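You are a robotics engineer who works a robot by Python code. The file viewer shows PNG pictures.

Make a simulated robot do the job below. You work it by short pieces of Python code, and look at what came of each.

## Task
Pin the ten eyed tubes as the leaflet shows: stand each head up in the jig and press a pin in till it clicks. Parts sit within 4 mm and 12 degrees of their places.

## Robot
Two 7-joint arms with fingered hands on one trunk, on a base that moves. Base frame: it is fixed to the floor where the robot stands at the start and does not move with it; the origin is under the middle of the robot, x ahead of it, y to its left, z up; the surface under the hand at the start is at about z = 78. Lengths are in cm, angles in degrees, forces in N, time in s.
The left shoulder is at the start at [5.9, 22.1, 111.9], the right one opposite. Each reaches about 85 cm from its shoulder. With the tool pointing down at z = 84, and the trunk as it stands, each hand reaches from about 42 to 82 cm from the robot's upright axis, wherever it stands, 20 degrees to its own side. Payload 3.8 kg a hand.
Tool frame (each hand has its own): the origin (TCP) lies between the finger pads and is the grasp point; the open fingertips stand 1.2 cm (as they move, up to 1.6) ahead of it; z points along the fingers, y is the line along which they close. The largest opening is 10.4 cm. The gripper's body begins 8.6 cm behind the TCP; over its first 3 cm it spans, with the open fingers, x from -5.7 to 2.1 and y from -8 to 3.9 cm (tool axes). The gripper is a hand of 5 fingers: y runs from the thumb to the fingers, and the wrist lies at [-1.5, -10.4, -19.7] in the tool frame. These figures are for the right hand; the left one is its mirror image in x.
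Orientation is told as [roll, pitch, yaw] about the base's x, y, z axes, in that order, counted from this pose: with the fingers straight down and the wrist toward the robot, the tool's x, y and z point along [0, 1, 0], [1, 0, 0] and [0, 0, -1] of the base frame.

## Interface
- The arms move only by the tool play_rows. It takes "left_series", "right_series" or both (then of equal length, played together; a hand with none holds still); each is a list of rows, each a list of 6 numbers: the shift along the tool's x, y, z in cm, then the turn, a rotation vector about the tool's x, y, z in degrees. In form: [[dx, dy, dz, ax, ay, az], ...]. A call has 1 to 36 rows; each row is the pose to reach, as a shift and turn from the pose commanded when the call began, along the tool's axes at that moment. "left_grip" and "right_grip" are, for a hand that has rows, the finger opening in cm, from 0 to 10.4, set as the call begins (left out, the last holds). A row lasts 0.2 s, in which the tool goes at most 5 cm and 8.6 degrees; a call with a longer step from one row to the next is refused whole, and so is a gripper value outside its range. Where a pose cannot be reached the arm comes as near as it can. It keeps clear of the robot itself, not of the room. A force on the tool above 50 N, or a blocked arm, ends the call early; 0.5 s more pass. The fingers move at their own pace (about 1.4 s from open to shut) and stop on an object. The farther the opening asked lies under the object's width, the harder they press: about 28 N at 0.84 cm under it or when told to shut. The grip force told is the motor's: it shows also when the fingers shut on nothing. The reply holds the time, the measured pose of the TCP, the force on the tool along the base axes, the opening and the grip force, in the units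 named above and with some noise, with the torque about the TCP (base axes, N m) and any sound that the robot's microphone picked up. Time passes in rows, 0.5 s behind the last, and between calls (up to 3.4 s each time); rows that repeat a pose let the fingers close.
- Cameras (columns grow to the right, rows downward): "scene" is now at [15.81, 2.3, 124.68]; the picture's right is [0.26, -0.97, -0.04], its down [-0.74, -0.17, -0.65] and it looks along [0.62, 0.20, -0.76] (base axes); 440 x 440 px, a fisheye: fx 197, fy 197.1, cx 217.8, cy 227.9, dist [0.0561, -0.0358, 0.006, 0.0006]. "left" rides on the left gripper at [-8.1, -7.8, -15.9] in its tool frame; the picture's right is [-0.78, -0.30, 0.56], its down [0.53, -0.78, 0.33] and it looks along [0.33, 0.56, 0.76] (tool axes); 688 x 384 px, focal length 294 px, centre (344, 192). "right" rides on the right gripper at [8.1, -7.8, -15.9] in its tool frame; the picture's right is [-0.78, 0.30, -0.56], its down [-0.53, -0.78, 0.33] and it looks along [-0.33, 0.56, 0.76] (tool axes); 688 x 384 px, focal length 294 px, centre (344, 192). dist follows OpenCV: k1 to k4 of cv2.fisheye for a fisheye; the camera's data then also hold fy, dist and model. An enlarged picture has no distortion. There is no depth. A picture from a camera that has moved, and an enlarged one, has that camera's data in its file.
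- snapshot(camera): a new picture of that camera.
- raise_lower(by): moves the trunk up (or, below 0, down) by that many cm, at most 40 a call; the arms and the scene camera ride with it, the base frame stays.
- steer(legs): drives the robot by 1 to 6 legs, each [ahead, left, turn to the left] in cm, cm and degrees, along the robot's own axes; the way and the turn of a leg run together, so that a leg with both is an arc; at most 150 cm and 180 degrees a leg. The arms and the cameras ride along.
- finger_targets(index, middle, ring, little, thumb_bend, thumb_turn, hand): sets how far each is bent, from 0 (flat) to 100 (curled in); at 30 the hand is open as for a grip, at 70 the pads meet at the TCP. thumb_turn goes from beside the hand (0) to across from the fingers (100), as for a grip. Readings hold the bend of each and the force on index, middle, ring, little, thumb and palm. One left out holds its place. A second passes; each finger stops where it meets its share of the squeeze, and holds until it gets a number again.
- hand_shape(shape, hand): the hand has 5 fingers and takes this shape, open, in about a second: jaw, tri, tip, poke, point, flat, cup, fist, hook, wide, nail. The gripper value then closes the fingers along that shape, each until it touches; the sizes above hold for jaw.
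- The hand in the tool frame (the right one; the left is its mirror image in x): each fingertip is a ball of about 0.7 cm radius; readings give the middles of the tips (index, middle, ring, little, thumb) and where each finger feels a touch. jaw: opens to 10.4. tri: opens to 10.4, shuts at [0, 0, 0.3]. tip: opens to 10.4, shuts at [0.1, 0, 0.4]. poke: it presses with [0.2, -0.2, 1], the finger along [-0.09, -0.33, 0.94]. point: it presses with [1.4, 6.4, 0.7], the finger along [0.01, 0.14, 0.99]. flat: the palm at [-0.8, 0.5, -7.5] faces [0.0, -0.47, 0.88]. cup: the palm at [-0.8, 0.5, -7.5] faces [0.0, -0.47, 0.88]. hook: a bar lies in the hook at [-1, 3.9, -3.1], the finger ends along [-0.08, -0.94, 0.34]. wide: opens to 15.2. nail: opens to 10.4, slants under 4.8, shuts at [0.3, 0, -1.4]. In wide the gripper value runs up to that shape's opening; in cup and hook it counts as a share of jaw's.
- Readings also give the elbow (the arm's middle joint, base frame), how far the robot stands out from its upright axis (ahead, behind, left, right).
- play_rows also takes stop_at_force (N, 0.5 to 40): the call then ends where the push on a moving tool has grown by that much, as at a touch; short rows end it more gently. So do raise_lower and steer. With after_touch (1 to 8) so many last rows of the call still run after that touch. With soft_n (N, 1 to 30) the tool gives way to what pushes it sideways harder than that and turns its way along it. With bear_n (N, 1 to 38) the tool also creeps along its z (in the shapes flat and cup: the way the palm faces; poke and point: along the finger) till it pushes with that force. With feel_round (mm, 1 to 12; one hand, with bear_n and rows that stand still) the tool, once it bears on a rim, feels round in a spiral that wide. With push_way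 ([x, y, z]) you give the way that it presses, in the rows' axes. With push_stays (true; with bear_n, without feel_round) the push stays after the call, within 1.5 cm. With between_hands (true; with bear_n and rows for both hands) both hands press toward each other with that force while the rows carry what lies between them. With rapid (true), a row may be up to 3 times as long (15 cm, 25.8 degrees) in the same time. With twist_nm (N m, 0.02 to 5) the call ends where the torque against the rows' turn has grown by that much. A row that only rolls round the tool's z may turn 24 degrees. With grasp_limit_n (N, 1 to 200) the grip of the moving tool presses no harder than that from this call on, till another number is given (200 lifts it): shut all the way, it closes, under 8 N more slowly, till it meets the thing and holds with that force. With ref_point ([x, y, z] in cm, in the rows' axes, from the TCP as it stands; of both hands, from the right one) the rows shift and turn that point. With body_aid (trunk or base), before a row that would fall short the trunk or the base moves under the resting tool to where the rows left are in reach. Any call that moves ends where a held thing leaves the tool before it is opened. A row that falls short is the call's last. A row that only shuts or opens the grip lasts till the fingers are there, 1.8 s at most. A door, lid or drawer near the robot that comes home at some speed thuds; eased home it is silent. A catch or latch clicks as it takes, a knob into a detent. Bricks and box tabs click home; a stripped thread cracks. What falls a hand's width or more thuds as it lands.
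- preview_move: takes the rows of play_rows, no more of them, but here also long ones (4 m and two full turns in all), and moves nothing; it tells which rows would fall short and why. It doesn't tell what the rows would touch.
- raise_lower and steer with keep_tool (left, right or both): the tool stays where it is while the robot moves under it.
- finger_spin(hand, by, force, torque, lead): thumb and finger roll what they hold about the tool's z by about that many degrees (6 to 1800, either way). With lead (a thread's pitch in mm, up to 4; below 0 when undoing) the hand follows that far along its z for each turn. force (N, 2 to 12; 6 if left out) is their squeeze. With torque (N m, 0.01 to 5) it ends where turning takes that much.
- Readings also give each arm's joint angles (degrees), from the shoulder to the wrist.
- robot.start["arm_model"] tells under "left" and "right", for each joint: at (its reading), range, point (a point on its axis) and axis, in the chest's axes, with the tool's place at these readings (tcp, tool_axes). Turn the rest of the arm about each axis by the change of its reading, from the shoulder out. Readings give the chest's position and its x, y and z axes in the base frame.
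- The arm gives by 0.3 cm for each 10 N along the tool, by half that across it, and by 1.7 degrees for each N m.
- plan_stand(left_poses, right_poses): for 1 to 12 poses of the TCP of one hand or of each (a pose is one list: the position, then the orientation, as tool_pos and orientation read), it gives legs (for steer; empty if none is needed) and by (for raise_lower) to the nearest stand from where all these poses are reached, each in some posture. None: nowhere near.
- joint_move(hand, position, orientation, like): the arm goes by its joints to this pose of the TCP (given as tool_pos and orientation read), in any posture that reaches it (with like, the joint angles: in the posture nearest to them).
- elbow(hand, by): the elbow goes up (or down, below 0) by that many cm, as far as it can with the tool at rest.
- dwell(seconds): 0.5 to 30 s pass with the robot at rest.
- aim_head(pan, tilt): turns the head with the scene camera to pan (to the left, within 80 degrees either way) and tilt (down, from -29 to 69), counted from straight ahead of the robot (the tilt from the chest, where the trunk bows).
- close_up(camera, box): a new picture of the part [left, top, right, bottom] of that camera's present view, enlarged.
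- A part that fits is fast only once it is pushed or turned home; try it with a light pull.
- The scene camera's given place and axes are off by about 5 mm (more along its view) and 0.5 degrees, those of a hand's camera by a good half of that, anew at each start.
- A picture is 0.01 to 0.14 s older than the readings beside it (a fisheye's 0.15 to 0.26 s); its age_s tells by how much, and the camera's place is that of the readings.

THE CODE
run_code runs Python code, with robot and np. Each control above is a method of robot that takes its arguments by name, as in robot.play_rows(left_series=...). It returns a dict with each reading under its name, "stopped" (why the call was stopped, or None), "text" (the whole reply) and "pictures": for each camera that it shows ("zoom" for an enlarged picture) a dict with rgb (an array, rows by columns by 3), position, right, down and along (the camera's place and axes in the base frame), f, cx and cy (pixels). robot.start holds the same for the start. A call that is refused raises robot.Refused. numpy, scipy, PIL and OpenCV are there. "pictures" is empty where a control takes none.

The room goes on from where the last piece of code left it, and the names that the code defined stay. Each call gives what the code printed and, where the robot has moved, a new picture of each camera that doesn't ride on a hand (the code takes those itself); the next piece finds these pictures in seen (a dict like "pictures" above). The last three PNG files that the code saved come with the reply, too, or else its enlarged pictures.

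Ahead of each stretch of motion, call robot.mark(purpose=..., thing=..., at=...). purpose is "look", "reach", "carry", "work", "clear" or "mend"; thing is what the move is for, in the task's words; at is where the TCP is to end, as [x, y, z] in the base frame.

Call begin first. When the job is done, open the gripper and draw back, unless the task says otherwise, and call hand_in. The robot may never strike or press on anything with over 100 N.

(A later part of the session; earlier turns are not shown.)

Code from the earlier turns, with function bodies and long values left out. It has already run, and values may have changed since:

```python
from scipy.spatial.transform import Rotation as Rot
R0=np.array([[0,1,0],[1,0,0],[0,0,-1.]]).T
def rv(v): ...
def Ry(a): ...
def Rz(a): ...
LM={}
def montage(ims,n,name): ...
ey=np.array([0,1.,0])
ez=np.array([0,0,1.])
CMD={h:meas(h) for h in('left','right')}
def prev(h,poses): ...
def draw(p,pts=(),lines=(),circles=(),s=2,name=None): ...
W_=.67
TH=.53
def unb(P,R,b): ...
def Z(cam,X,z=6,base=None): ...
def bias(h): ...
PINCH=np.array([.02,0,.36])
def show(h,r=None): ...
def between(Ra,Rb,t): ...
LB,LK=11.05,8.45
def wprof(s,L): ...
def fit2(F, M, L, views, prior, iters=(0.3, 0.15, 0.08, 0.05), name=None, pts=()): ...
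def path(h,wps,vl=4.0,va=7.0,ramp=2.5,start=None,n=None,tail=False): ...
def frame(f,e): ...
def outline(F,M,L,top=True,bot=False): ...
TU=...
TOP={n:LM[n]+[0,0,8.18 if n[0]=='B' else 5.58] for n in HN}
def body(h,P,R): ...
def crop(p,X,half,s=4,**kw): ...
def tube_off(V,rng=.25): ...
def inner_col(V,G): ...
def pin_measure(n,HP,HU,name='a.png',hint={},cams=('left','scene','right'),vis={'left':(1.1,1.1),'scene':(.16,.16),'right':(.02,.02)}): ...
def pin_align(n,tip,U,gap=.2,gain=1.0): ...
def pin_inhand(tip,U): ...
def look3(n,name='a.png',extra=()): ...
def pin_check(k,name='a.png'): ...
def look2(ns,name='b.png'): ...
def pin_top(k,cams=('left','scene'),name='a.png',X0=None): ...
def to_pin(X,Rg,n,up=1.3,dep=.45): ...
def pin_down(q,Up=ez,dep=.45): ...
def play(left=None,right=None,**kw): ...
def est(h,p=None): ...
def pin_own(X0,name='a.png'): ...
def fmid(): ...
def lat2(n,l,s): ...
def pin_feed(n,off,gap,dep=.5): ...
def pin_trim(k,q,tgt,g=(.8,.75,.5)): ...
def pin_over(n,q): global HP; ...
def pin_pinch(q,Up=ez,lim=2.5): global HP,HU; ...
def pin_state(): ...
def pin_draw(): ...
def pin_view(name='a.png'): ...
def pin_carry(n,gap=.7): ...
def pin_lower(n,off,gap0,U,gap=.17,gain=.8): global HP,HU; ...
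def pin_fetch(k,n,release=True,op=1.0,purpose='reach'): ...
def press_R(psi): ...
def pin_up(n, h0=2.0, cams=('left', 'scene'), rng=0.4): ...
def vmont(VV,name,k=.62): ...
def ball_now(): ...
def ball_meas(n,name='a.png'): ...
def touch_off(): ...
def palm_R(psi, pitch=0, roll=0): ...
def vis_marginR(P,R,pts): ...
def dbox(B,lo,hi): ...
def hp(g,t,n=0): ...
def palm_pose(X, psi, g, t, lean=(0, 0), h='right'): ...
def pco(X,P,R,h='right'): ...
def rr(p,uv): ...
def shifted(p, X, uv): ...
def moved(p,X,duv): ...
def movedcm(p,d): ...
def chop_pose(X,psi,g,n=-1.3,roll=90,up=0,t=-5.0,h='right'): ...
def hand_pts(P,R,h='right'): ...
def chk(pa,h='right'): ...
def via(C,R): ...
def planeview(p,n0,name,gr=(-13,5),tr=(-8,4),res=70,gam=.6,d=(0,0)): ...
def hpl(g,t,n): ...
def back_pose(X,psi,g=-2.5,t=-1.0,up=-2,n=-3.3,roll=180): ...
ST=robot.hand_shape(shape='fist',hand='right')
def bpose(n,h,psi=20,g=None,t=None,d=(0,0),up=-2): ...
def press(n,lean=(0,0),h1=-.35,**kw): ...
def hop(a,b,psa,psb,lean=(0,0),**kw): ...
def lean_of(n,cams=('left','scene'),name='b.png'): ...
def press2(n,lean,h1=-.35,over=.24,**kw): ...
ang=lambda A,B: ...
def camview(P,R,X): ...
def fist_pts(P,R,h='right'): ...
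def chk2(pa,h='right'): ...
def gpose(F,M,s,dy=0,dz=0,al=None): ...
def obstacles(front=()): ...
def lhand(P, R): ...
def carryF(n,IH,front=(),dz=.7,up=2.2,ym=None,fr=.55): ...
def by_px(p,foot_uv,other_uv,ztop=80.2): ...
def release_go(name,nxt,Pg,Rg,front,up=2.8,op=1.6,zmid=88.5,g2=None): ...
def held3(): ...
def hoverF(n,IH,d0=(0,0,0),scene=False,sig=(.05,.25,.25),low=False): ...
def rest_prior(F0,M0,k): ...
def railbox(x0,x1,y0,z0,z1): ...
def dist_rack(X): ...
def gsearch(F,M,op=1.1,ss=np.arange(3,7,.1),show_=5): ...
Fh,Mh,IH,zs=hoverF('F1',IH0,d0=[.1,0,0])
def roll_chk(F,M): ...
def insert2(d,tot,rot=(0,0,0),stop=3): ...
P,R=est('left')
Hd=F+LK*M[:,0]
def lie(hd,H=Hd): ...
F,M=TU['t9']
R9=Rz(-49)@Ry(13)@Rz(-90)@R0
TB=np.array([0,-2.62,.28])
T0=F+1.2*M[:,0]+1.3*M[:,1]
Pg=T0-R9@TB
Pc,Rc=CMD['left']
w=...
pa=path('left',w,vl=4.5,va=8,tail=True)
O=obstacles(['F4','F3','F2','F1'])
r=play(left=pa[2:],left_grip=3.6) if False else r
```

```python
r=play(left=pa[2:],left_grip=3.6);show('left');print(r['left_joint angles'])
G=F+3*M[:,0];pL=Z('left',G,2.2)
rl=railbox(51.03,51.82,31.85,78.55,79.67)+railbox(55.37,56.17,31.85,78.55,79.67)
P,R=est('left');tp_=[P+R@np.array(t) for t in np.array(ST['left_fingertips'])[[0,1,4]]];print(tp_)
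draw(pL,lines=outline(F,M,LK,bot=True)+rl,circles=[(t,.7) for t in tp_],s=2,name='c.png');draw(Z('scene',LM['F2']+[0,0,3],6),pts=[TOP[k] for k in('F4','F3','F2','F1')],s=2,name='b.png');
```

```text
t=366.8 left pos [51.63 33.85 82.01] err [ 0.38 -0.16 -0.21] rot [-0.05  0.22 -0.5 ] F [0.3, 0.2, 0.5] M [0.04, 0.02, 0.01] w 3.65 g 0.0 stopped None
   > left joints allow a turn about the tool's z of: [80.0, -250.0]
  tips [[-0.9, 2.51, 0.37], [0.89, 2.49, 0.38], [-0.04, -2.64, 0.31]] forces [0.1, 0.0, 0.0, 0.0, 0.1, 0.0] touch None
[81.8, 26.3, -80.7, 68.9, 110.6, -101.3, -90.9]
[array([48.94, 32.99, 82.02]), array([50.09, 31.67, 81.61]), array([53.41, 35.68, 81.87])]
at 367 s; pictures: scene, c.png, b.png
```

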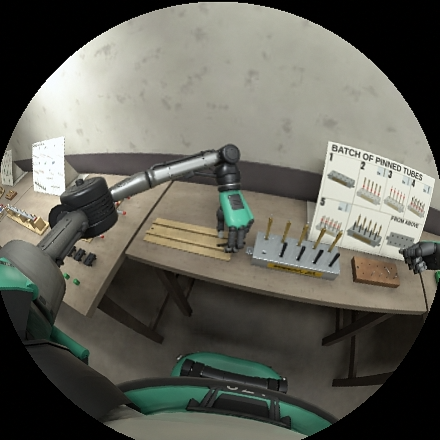

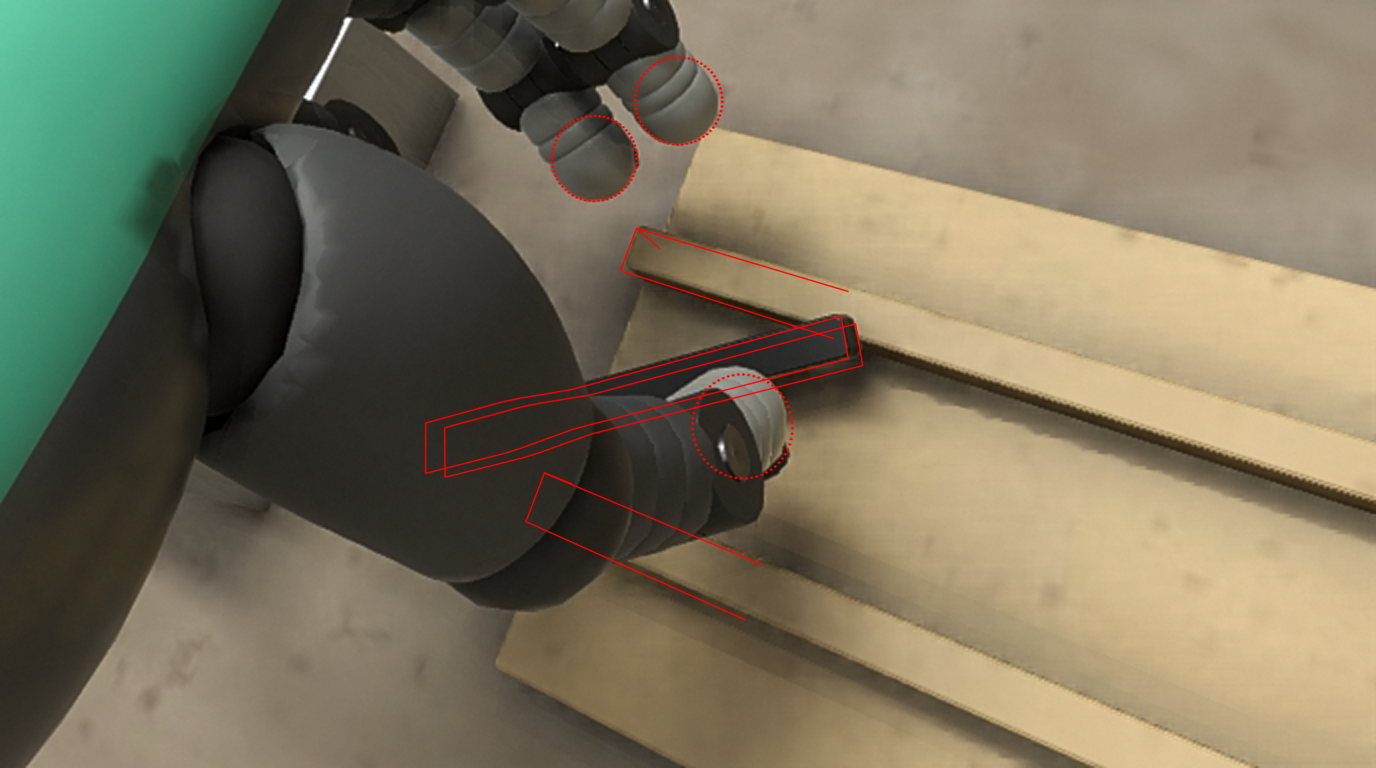

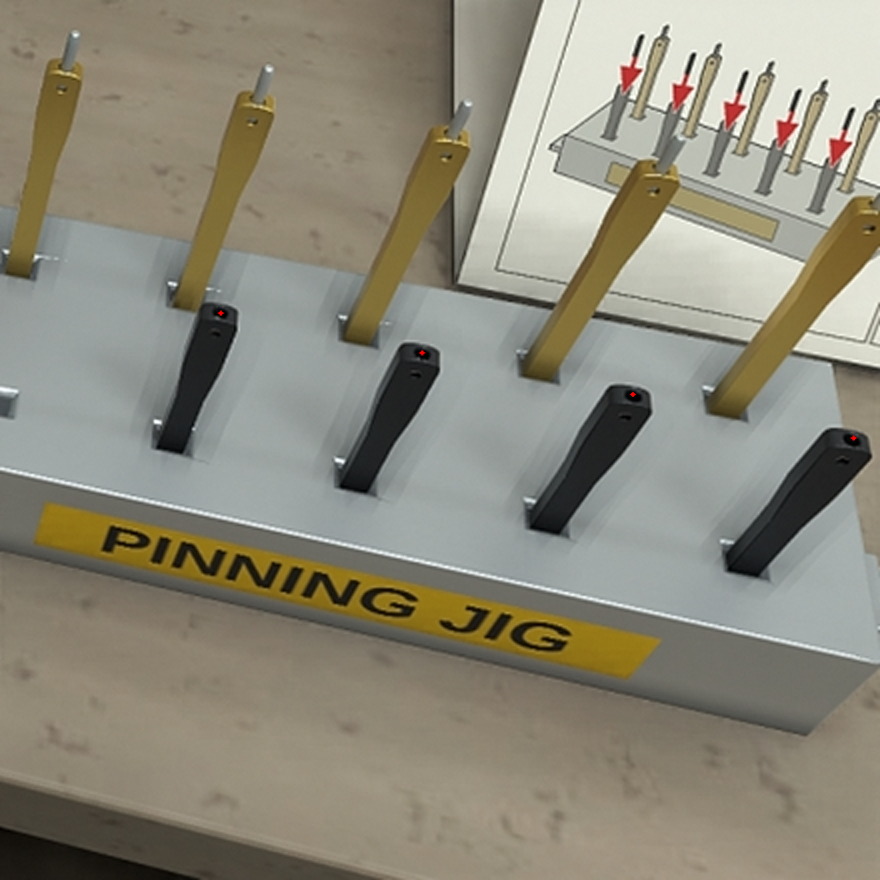

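```python
(F2,M2),yc,sc=lie(-48.5);T3=F2+1.15*M2[:,0]+1.0*M2[:,1];T3[2]=80.72;print(F2,T3,yc)
Ts=[np.array([53.15,35.85,81.0]),np.array([53.0,35.75,80.15]),np.array([52.6,35.45,80.25]),np.array([52.1,35.15,80.62]),T3]
b=bias('left');ws=[unb(T-R9@TB,R9,b) for T in Ts]
pa=path('left',ws,vl=.7,tail=True)
tl=np.array(ST['left_fingertips'])[[0,1,4]]
print(np.array([[dist_rack(p+b[0]+R9@t)-.7 for t in tl] for p,_ in pa]).min(0),len(pa))
robot.mark(purpose='mend',thing='swing the fifth black tube clear of the rails',at=[float(v) for v in pa[-1][0]])
r=play(left=pa,stop_at_force=4);show('left')
pL=Z('left',G,2.2);pS=Z('scene',G,10);pR=Z('right',G,6)
draw(pL,lines=outline(F2,M2,LK,bot=True)+rl,s=2,name='c.png');draw(pS,lines=outline(F2,M2,LK,bot=True)+rl,s=2,name='b.png');draw(pR,lines=outline(F2,M2,LK,bot=True)+rl,s=2,name='a.png');
```

```text
[49.93 34.88 80.8 ] [51.4  34.72 80.72] 32.69079751682505
[1.1  0.23 0.33] 10
t=369.6 left pos [49.44 32.93 81.17] err [ 0.2  -0.15  0.13] rot [ 0.08  0.14 -0.53] F [0.2, 0.9, 1.4] M [0.02, -0.04, -0.04] w 3.39 g 0.0 stopped None
   > left joints allow a turn about the tool's z of: [90.0, -240.0]
  tips [[-0.9, 2.51, 0.37], [0.89, 2.49, 0.38], [-0.03, -2.55, 0.38]] forces [0.0, 0.0, 0.0, 0.0, 1.6, 0.0] touch [None, None, None, None, [0.1, -2.59, 1.11]]
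at 370 s; pictures: scene, c.png, b.png, a.png
```

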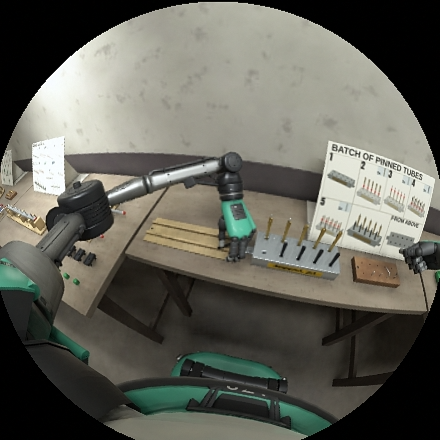

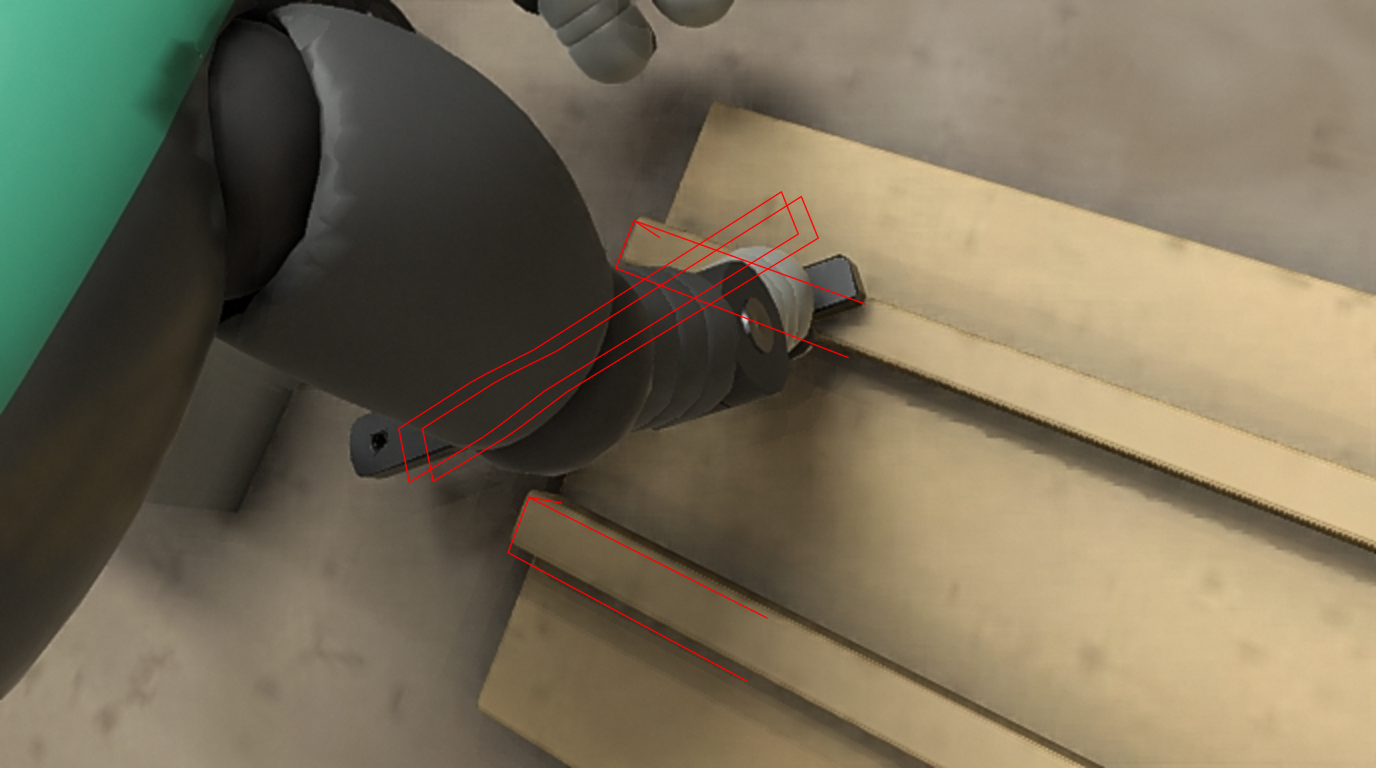

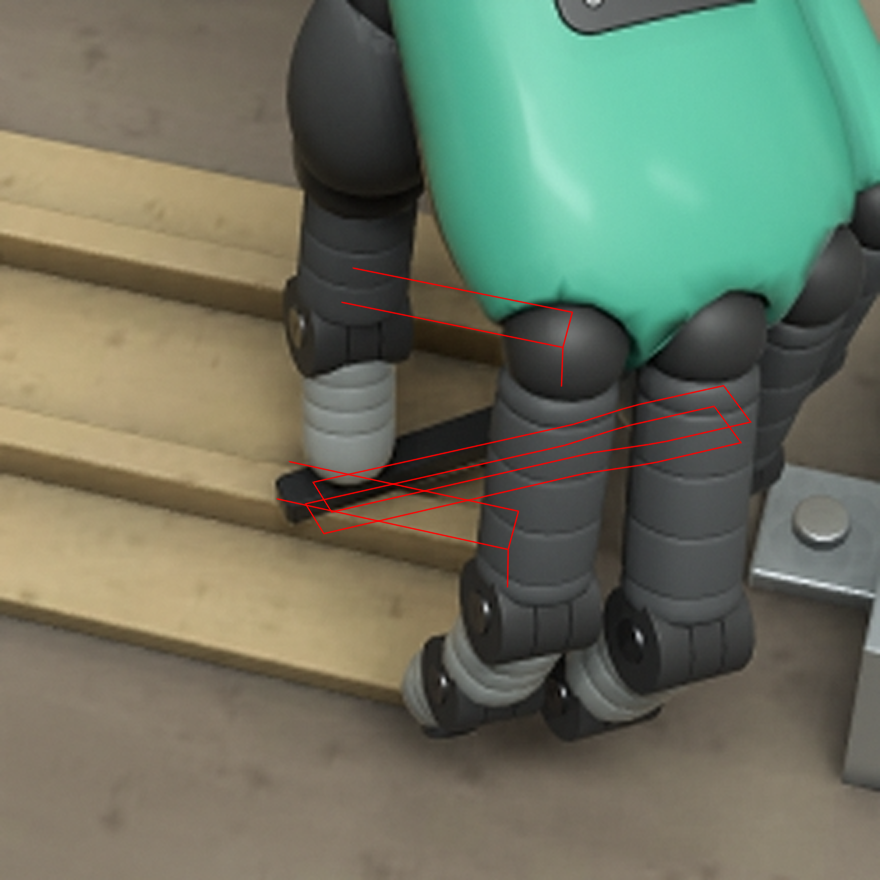

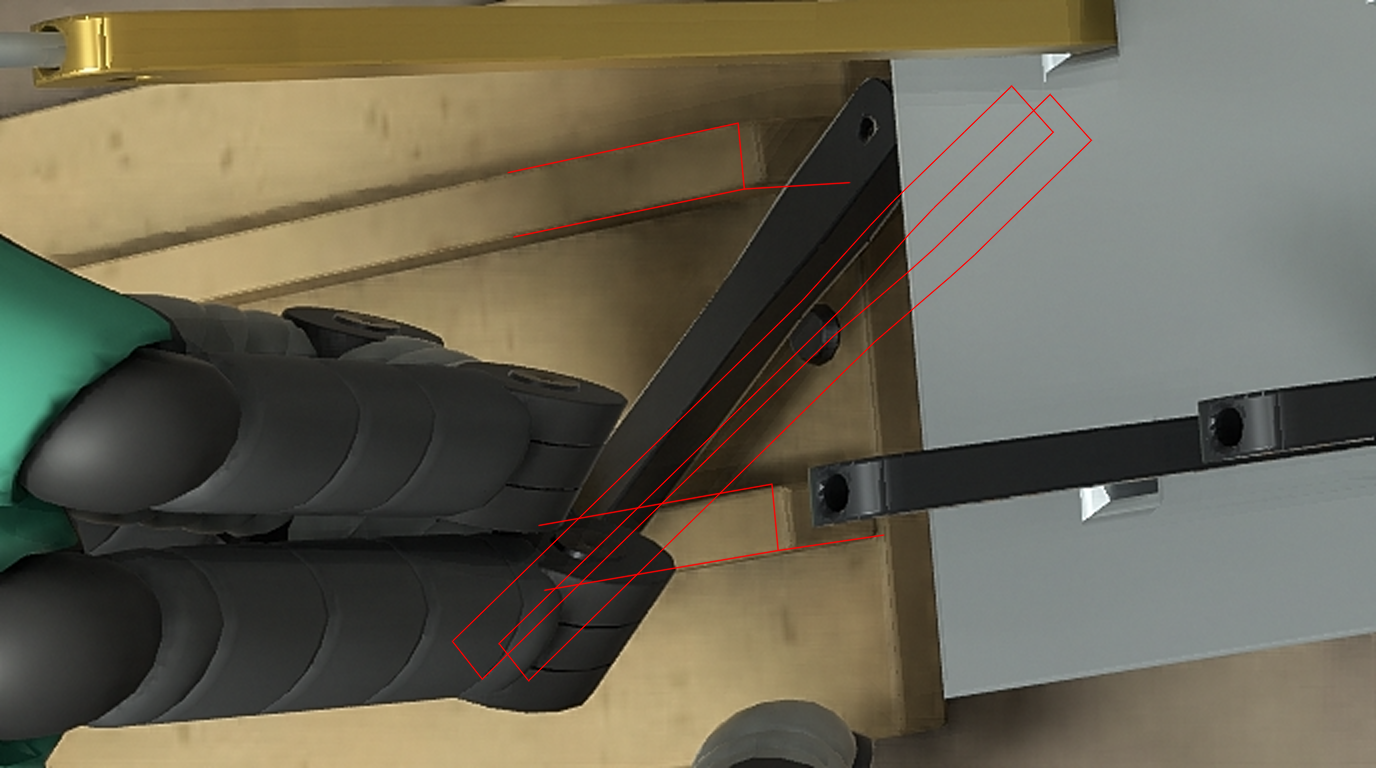

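```python
P,R=est('left');Tn=P+R@np.array(ST['left_fingertips'][4]);print(Tn)
(F2,M2),yc,sc=lie(-55)
T4=F2+.7*M2[:,0]+1.45*M2[:,1];T4[2]=80.85
b=bias('left');TB=np.array([0,-2.6,.33])
ws=[unb(T-R9@TB,R9,b) for T in (Tn+[0,0,.3],Tn+[.15,.2,.65],(Tn+T4)/2+[.2,.2,.7],T4+[0,0,.1])]
pa=path('left',ws,vl=.5,tail=True);print(T4,len(pa))
r=play(left=pa);show('left')
pL=Z('left',G,2.2);pS=Z('scene',G,10);pR=Z('right',G,6)
draw(pL,lines=outline(F2,M2,LK,bot=True)+rl,s=2,name='c.png');draw(pS,lines=outline(F2,M2,LK,bot=True)+rl,s=2,name='b.png');draw(pR,lines=outline(F2,M2,LK,bot=True)+rl,s=2,name='a.png');
```

```text
[51.28 34.72 80.73]
[52.17 35.8  80.85] 8
t=371.5 left pos [50.12 34.07 81.24] err [ 0.06 -0.09  0.02] rot [ 0.25  0.28 -0.54] F [0.3, 0.2, 0.3] M [-0.01, -0.04, 0.02] w 3.61 g 0.1 stopped None
   > left joints allow a turn about the tool's z of: [90.0, -240.0]
  tips [[-0.9, 2.51, 0.37], [0.89, 2.49, 0.38], [-0.05, -2.56, 0.29]] forces [0.0, 0.1, 0.0, 0.0, 0.0, 0.0] touch None
at 372 s; pictures: scene, c.png, b.png, a.png
```

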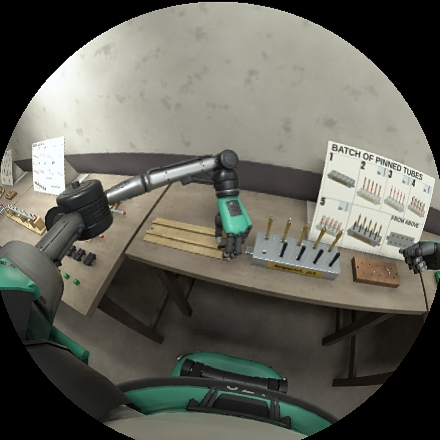

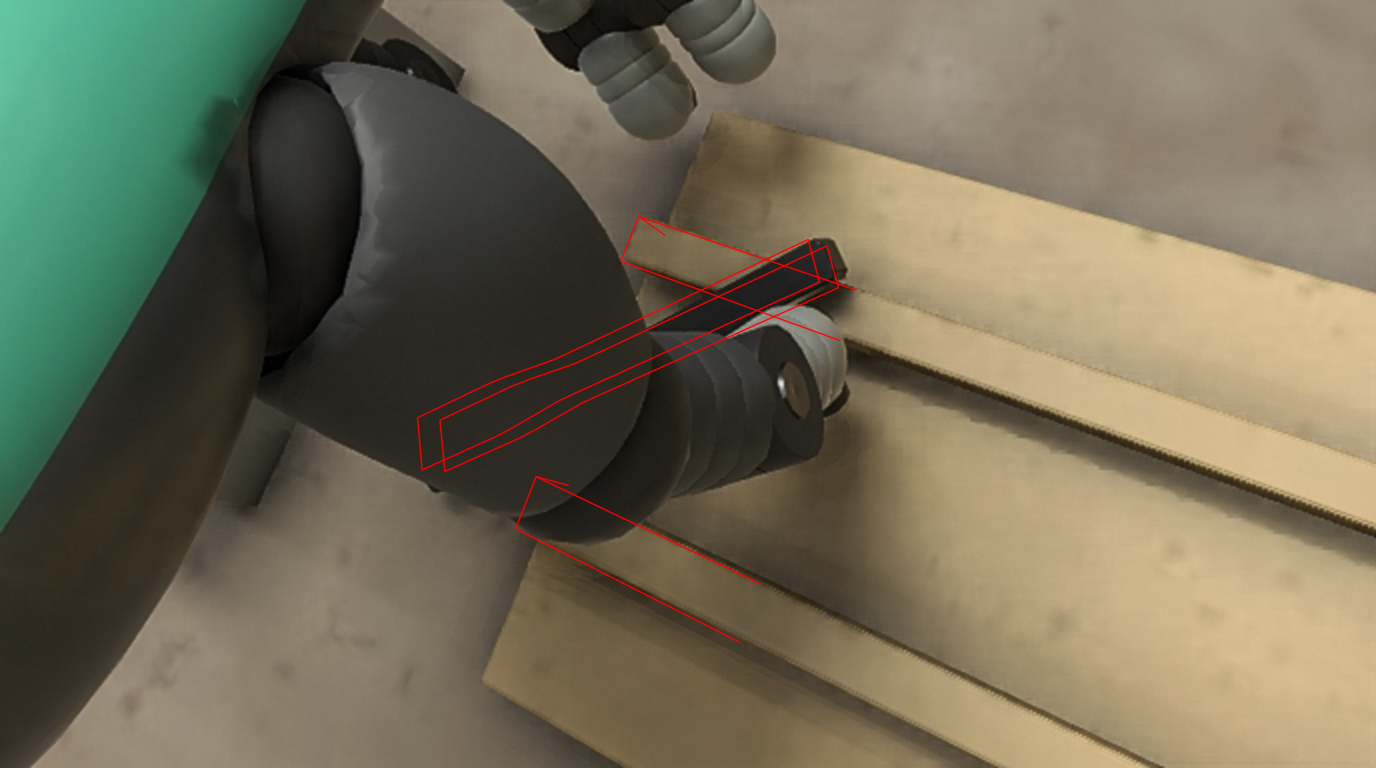

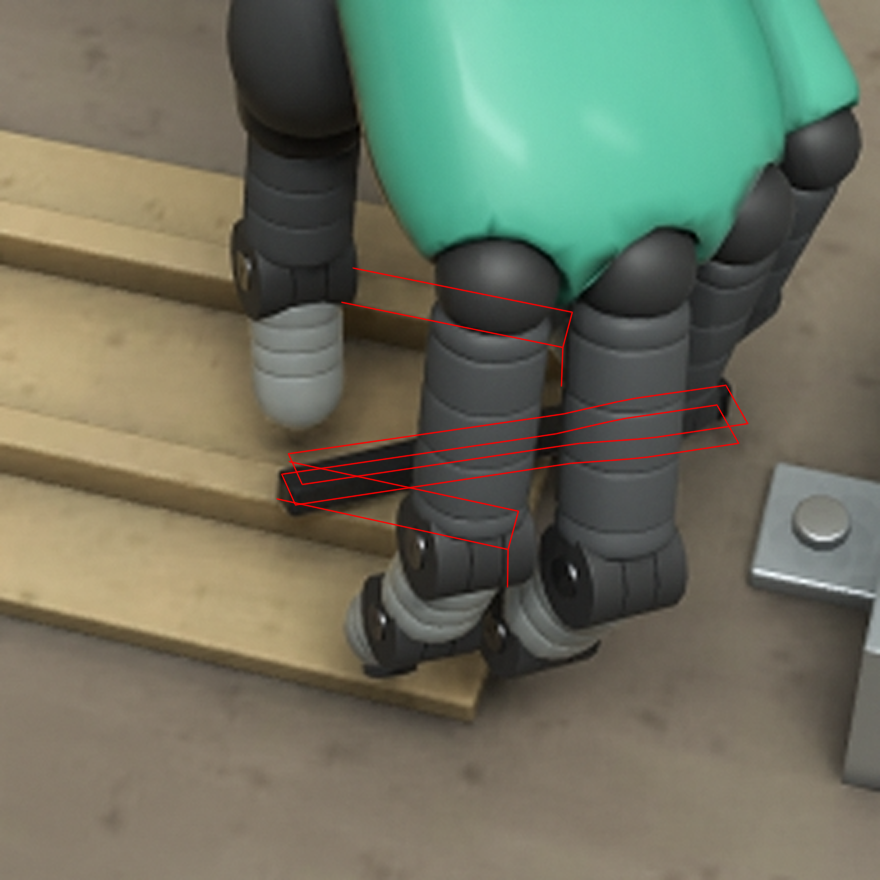

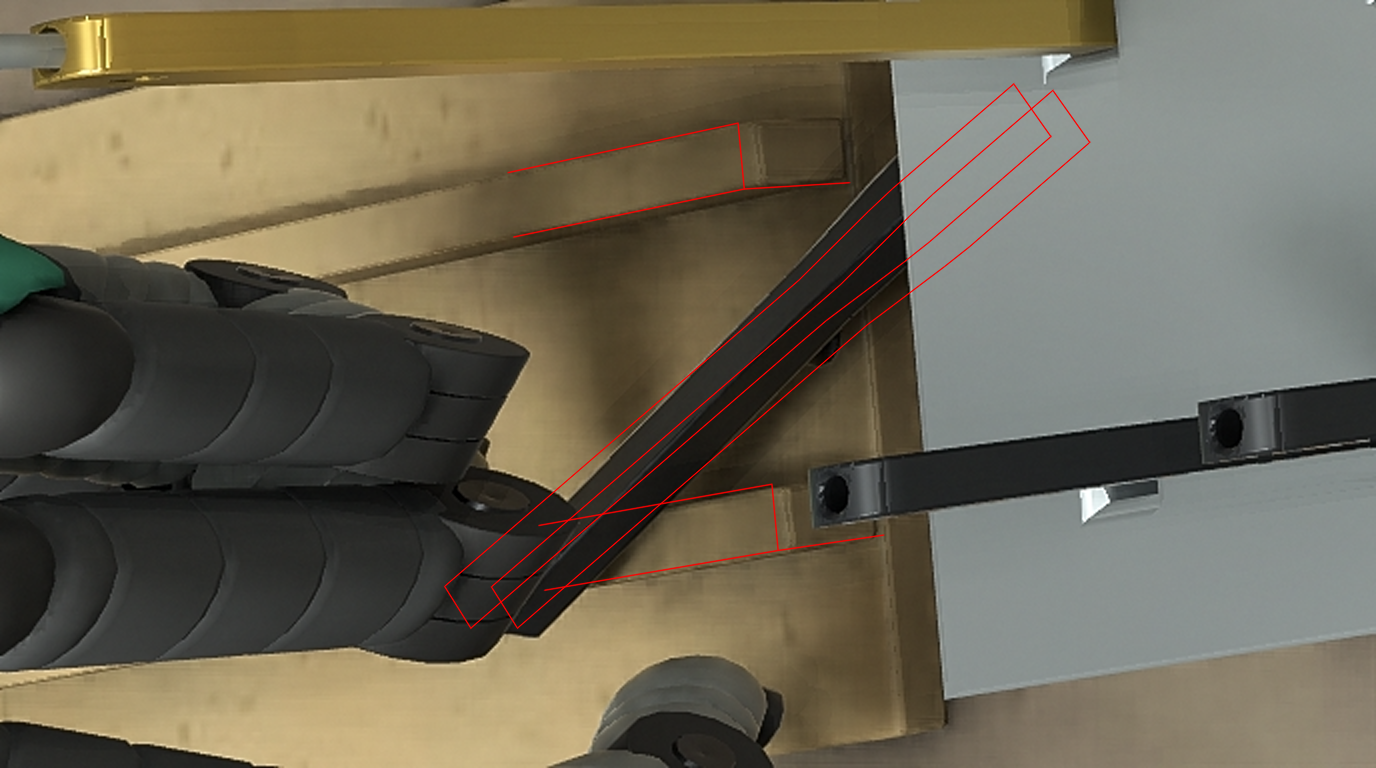

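```python
F0_,M0_=frame(np.array([50.42,35.5,80.38]),np.array([55.5,29.1,78.4]));M0_=M0_@rv([-17,0,0])
def rest9(F0,M0):
    def pr(F,M):
        low=min((F+M@[LK-.15,a*.45,-TH/2])[2] for a in(-1,1));zz=[]
        for a in(-1,1):
            A=F+M@[0,a*W_/2,-TH/2];s=(51.44-A[0])/M[0,0];zz.append(A[2]+s*M[2,0])
        return np.r_[M0.T@(F-F0)/[.04,.3,.3],np.degrees(Rot.from_matrix(M0.T@M).as_rotvec())/[5,3,3],(low-78.0)/.05,(min(zz)-79.67)/.05]
    return pr
F9,M9=fit2(F0_,M0_,LK,[(pS,.2,2,None),(pL,.2,2.2,None),(pR,1.5,5.2,None)],rest9(F0_,M0_),name='a.png')
desc=lambda F,M:print(F,F+LK*M[:,0],'heading',np.degrees(np.arctan2(M[1,0],M[0,0])).round(1),'slope',np.degrees(np.arcsin(M[2,0])).round(1),'roll',np.degrees(np.arcsin(M[2,1])).round(1))
desc(F9,M9)
ln=outline(F9,M9,LK,bot=True)
montage([crop(p,F9+4*M9[:,0],5,lines=ln) for p in(pL,pS,pR)],3,'b.png')
def gsearch(F,M,op=1.1,ss=np.arange(3,7,.1),show_=5,ros=(-10,-5,0,5,10,15),hm=.16):
    out=[];o=op/2+.75
    B=np.array([[-.88,o,.4],[.9,o,.4],[0,-o-.03,.42]]);Bc=np.array([[-.88,1.03,.4],[.9,1.03,.4],[0,-1.03,.3]])
    for s in ss:
      for ro in ros:
        for pi in (0,-3,-6):
          for dz in (-.05,0,.05,.1,.15):
            R=M@rv([ro,0,0])@Ry(pi)@Rz(-90)@R0;P=F+s*M[:,0]+dz*M[:,2]-R@PINCH
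            c=[dist_rack(P+R@b)-.7 for b in B];hh=[(M.T@(P+R@b-F))[2] for b in Bc]
            if max(np.abs(hh))<hm: out.append((min(c)-.4*max(np.abs(hh)),s,ro,pi,dz,np.round(c,2),np.round(hh,2)))
    out.sort(key=lambda t:-t[0])
    for t in out[:show_]: print(np.round(t[:5],2),t[5],t[6])
    return out
gsearch(F9,M9,ss=np.arange(2.6,7,.2));
```

```text
fit dx [ 0.    0.07 -0.1   4.12 -0.41  0.24] sd [0.04 0.01 0.01 1.13 0.25 0.34] inl 0.98 n 96
[50.44 35.54 80.27] [55.59 29.13 78.33] heading -51.2 slope -13.3 roll -12.4
[-0.21  3.   -5.    0.    0.1 ] [-0.14 -0.15 -0.02] [0.15 0.15 0.07]
[-0.23  3.   -5.    0.    0.05] [-0.19 -0.18 -0.07] [0.1  0.1  0.02]
[-0.24  3.2  -5.    0.    0.1 ] [-0.18 -0.   -0.07] [0.15 0.15 0.07]
[-0.25  3.   -5.    0.    0.  ] [-0.23 -0.2  -0.12] [ 0.05  0.05 -0.03]
[-0.27  3.2  -5.    0.    0.05] [-0.23 -0.02 -0.11] [0.1  0.1  0.02]
at 372 s; pictures: a.png, b.png
```

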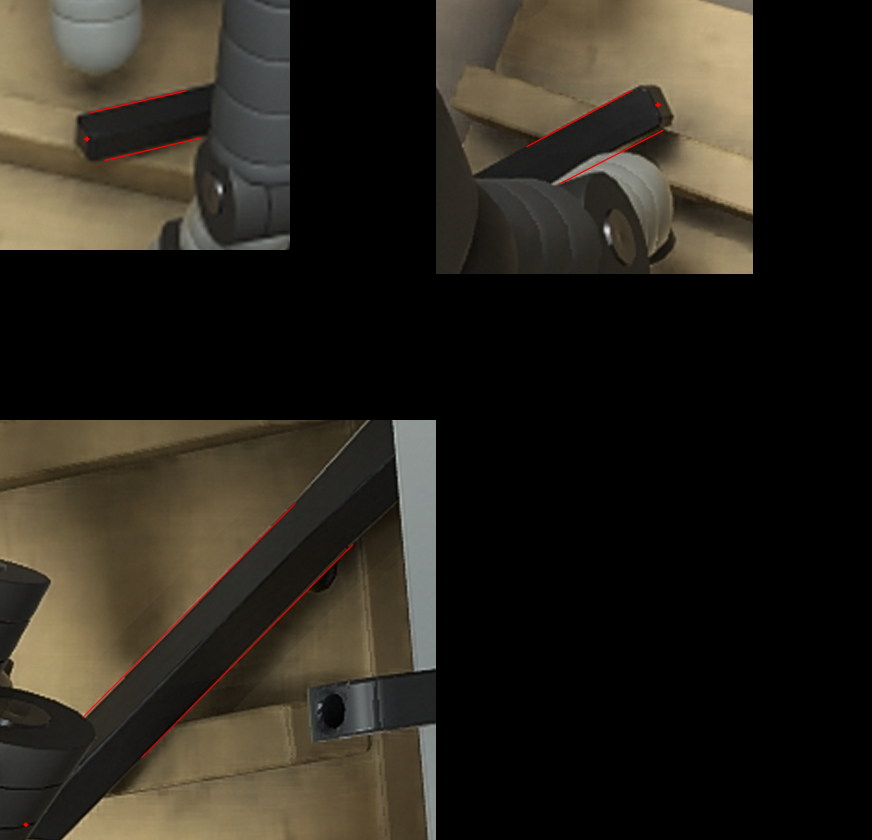

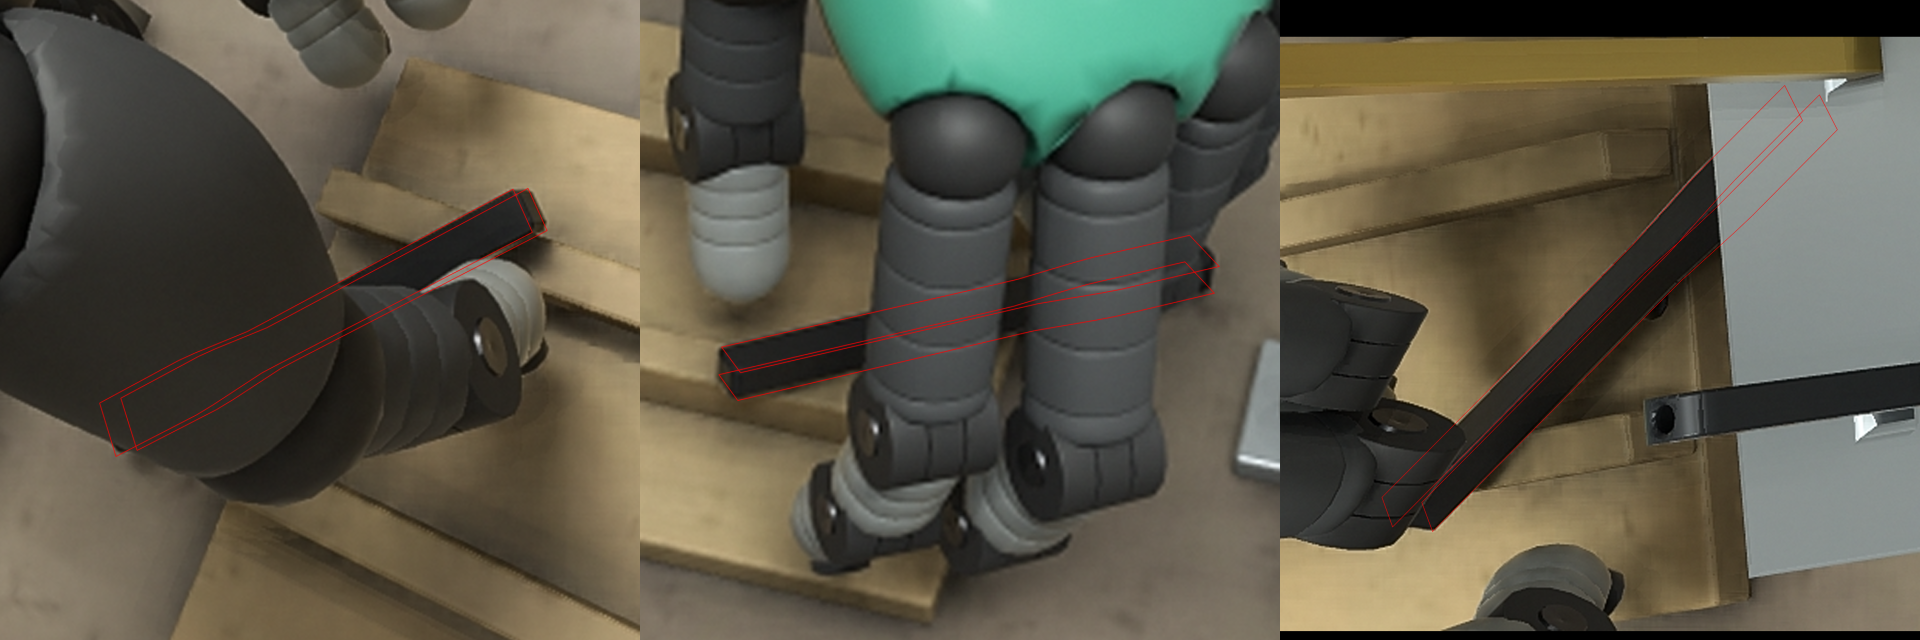

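```python
def restpose(yc,hd,sc):
    u=np.array([np.cos(np.radians(hd)),np.sin(np.radians(hd)),0]);C=np.array([51.44,yc,79.67])
    for sl in np.radians(np.arange(5,40,.2)):
        u3=u*np.cos(sl)-ez*np.sin(sl);n=np.cross(u3,ey);n/=np.linalg.norm(n);n*=np.sign(n[2]);M=np.stack([u3,np.cross(n,u3),n],1)
        F=C+n*TH/2-sc*u3;ss=np.linspace(sc+1,LK-.15,30)
        Q=np.concatenate([F+np.c_[ss,a*wprof(ss,LK)/2,np.full_like(ss,-TH/2)]@M.T for a in(-1,1)])
        if (Q[:,2]-np.where(Q[:,1]>31.75,78.55,78.0)).min()<0: break
    return F,M
import io,contextlib
c0=(51.44-F9[0])/M9[0,0];print('now contact',F9+c0*M9[:,0]-M9[:,2]*TH/2,c0)
for hd in (-55,-50,-45,-40,-35):
    for yc,sc in ((34.3,1.7),(34.3,2.7),(34.3,3.5),(33.6,2.2),(33.6,3.2),(33,2.6),(33,3.4),(32.5,3.0)):
        F2,M2=restpose(yc,hd,sc)
        with contextlib.redirect_stdout(io.StringIO()): o=gsearch(F2,M2,ss=np.arange(1.8,7,.3),ros=(-5,0,5),hm=.13)
        t=o[0];print(hd,yc,sc,'foot',F2.round(1),'head',(F2+LK*M2[:,0]).round(1),'s',round(t[1],1),t[5])
```

```text
now contact [51.36 34.31 79.64] 1.6446484458535235
-55 34.3 1.7 foot [50.6 35.7 80.3] head [55.3 28.9 78.3] s 1.8 [ 0.36 -0.17  0.12]
-55 34.3 2.7 foot [50.1 36.4 80.6] head [54.7 29.8 78.3] s 2.1 [ 0.66  0.01 -0.03]
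-55 34.3 3.5 foot [49.6 37.1 80.9] head [54.3 30.4 78.5] s 3.0 [ 0.6  -0.02  0.03]
-55 33.6 2.2 foot [50.3 35.3 80.5] head [55.  28.6 78.3] s 1.8 [ 0.62 -0.04  0.05]
-55 33.6 3.2 foot [49.8 36.1 80.8] head [54.4 29.5 78.4] s 2.7 [ 0.61 -0.01  0.03]
-55 33 2.6 foot [50.1 35.1 80.6] head [54.8 28.4 78.3] s 3.0 [0.1  0.09 0.08]
-55 33 3.4 foot [49.7 35.6 81. ] head [54.3 29.1 78.3] s 3.6 [0.24 0.   0.07]
-55 32.5 3.0 foot [49.9 34.9 80.8] head [54.6 28.2 78.3] s 2.7 [0.48 0.18 0.17]
-50 34.3 1.7 foot [50.5 35.6 80.3] head [55.7 29.3 78.3] s 3.0 [-0.09 -0.03 -0.11]
-50 34.3 2.7 foot [49.9 36.3 80.6] head [55.1 30.  78.4] s 2.1 [ 0.64 -0.06 -0.12]
-50 34.3 3.5 foot [49.4 36.9 80.8] head [54.6 30.6 78.6] s 3.0 [ 0.58 -0.09 -0.06]
-50 33.6 2.2 foot [50.2 35.2 80.5] head [55.4 29.  78.3] s 1.8 [ 0.6  -0.1  -0.03]
-50 33.6 3.2 foot [49.6 35.9 80.9] head [54.8 29.8 78.3] s 2.7 [ 0.6  -0.07 -0.06]
-50 33 2.6 foot [49.9 34.9 80.6] head [55.2 28.7 78.3] s 3.0 [0.08 0.06 0.15]
-50 33 3.4 foot [49.5 35.5 81. ] head [54.6 29.3 78.3] s 3.9 [0.11 0.11 0.06]
-50 32.5 3.0 foot [49.7 34.7 80.8] head [54.9 28.5 78.3] s 3.0 [0.33 0.27 0.24]
-45 34.3 1.7 foot [50.4 35.5 80.3] head [56.2 29.7 78.3] s 2.7 [-0.06 -0.05  0.02]
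-45 34.3 2.7 foot [49.7 36.2 80.6] head [55.5 30.4 78.5] s 3.6 [-0.03 -0.11  0.03]
-45 34.3 3.5 foot [49.1 36.7 80.8] head [54.9 30.9 78.7] s 4.5 [-0.06 -0.05  0.01]
-45 33.6 2.2 foot [50.  35.1 80.5] head [55.8 29.3 78.3] s 3.0 [ 0.   -0.04  0.03]
-45 33.6 3.2 foot [49.4 35.8 80.9] head [55.1 30.1 78.3] s 3.9 [ 0.08 -0.1  -0.03]
-45 33 2.6 foot [49.8 34.8 80.6] head [55.5 29.  78.3] s 3.0 [0.15 0.09 0.11]
-45 33 3.4 foot [49.3 35.3 81. ] head [54.9 29.6 78.3] s 3.9 [0.06 0.12 0.12]
-45 32.5 3.0 foot [49.5 34.5 80.8] head [55.2 28.8 78.3] s 3.0 [0.23 0.3  0.22]
-40 34.3 1.7 foot [50.3 35.4 80.3] head [56.5 30.1 78.3] s 2.4 [-0.04 -0.1   0.14]
-40 34.3 2.7 foot [49.5 36.  80.5] head [55.8 30.7 78.6] s 3.6 [-0.09  0.03  0.1 ]
-40 34.3 3.5 foot [48.9 36.5 80.7] head [55.2 31.2 78.8] s 4.2 [-0.04 -0.1   0.15]
-40 33.6 2.2 foot [49.9 35.  80.5] head [56.2 29.7 78.3] s 3.0 [-0.04  0.05  0.08]
-40 33.6 3.2 foot [49.2 35.6 80.8] head [55.4 30.4 78.4] s 3.9 [ 0.01 -0.02  0.06]
-40 33 2.6 foot [49.6 34.6 80.6] head [55.8 29.4 78.3] s 3.0 [0.1  0.12 0.16]
-40 33 3.4 foot [49.1 35.1 81. ] head [55.2 29.9 78.3] s 3.9 [0.1  0.2  0.07]
-40 32.5 3.0 foot [49.3 34.3 80.8] head [55.5 29.2 78.3] s 3.3 [0.16 0.49 0.16]
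-35 34.3 1.7 foot [50.1 35.3 80.3] head [56.9 30.5 78.5] s 4.2 [-0.01  0.26 -0.05]
-35 34.3 2.7 foot [49.3 35.8 80.5] head [56.1 31.1 78.7] s 3.3 [-0.08 -0.04  0.25]
-35 34.3 3.5 foot [48.7 36.3 80.7] head [55.5 31.5 78.8] s 6.0 [-0.01  0.23 -0.08]
-35 33.6 2.2 foot [49.8 34.8 80.5] head [56.5 30.1 78.3] s 2.7 [ 0.   -0.07  0.2 ]
-35 33.6 3.2 foot [49.  35.4 80.8] head [55.7 30.7 78.5] s 3.9 [-0.05  0.09  0.14]
-35 33 2.6 foot [49.5 34.4 80.6] head [56.1 29.8 78.3] s 3.0 [0.05 0.16 0.2 ]
-35 33 3.4 foot [48.9 34.8 81. ] head [55.5 30.3 78.3] s 3.9 [0.06 0.25 0.12]
-35 32.5 3.0 foot [49.2 34.1 80.8] head [55.8 29.5 78.3] s 3.3 [0.12 0.51 0.21]
at 372 s; pictures: none, as the robot has not moved
```

```python
F2,M2=restpose(32.65,-44,2.75);desc(F2,M2)
Ta=F9+.75*M9[:,0]+1.2*M9[:,1];Tb=F2+.75*M2[:,0]+1.0*M2[:,1];print(Ta,Tb)
Ta[2]=80.42;Tb[2]=80.56;Tm=(Ta+Tb)/2;Tm[2]=80.5
b=bias('left');print(b[0])
pa=path('left',[unb(T-R9@TB,R9,b) for T in (Ta+[.05,.05,0],Tm,Tb)],vl=.45,tail=True);print(len(pa))
robot.mark(purpose='mend',thing='swing the fifth black tube clear of the rails',at=[float(v) for v in pa[-1][0]])
r=play(left=pa,stop_at_force=4);show('left')
P,R=est('left');print(P+R@np.array(ST['left_fingertips'][4]))
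pL=Z('left',G,2.2);pS=Z('scene',G,10);pR=Z('right',G,6);ln=outline(F2,M2,LK,bot=True)+rl
draw(pL,lines=ln,s=2,name='c.png');draw(pS,lines=ln,s=2,name='b.png');draw(pR,lines=ln,s=2,name='a.png');
```

```text
[49.64 34.48 80.69] [55.47 28.85 78.31] heading -44.0 slope -16.4 roll -14.6
[51.77 35.76 79.84] [50.78 34.73 80.23]
[ 0.14 -0.1   0.02]
9
t=373.9 left pos [48.86 33.06 81.02] err [ 0.14 -0.01  0.16] rot [-0.2   0.51  0.03] F [-0.2, -0.3, -0.1] M [-0.02, 0.0, 0.04] w 3.61 g 0.0 stopped None
   > left joints allow a turn about the tool's z of: [90.0, -240.0]
  tips [[-0.9, 2.51, 0.37], [0.89, 2.49, 0.38], [-0.05, -2.56, 0.29]] forces [0.0, 0.0, 0.1, 0.0, 0.0, 0.1] touch None
[50.71 34.79 80.65]
at 374 s; pictures: scene, c.png, b.png, a.png
```

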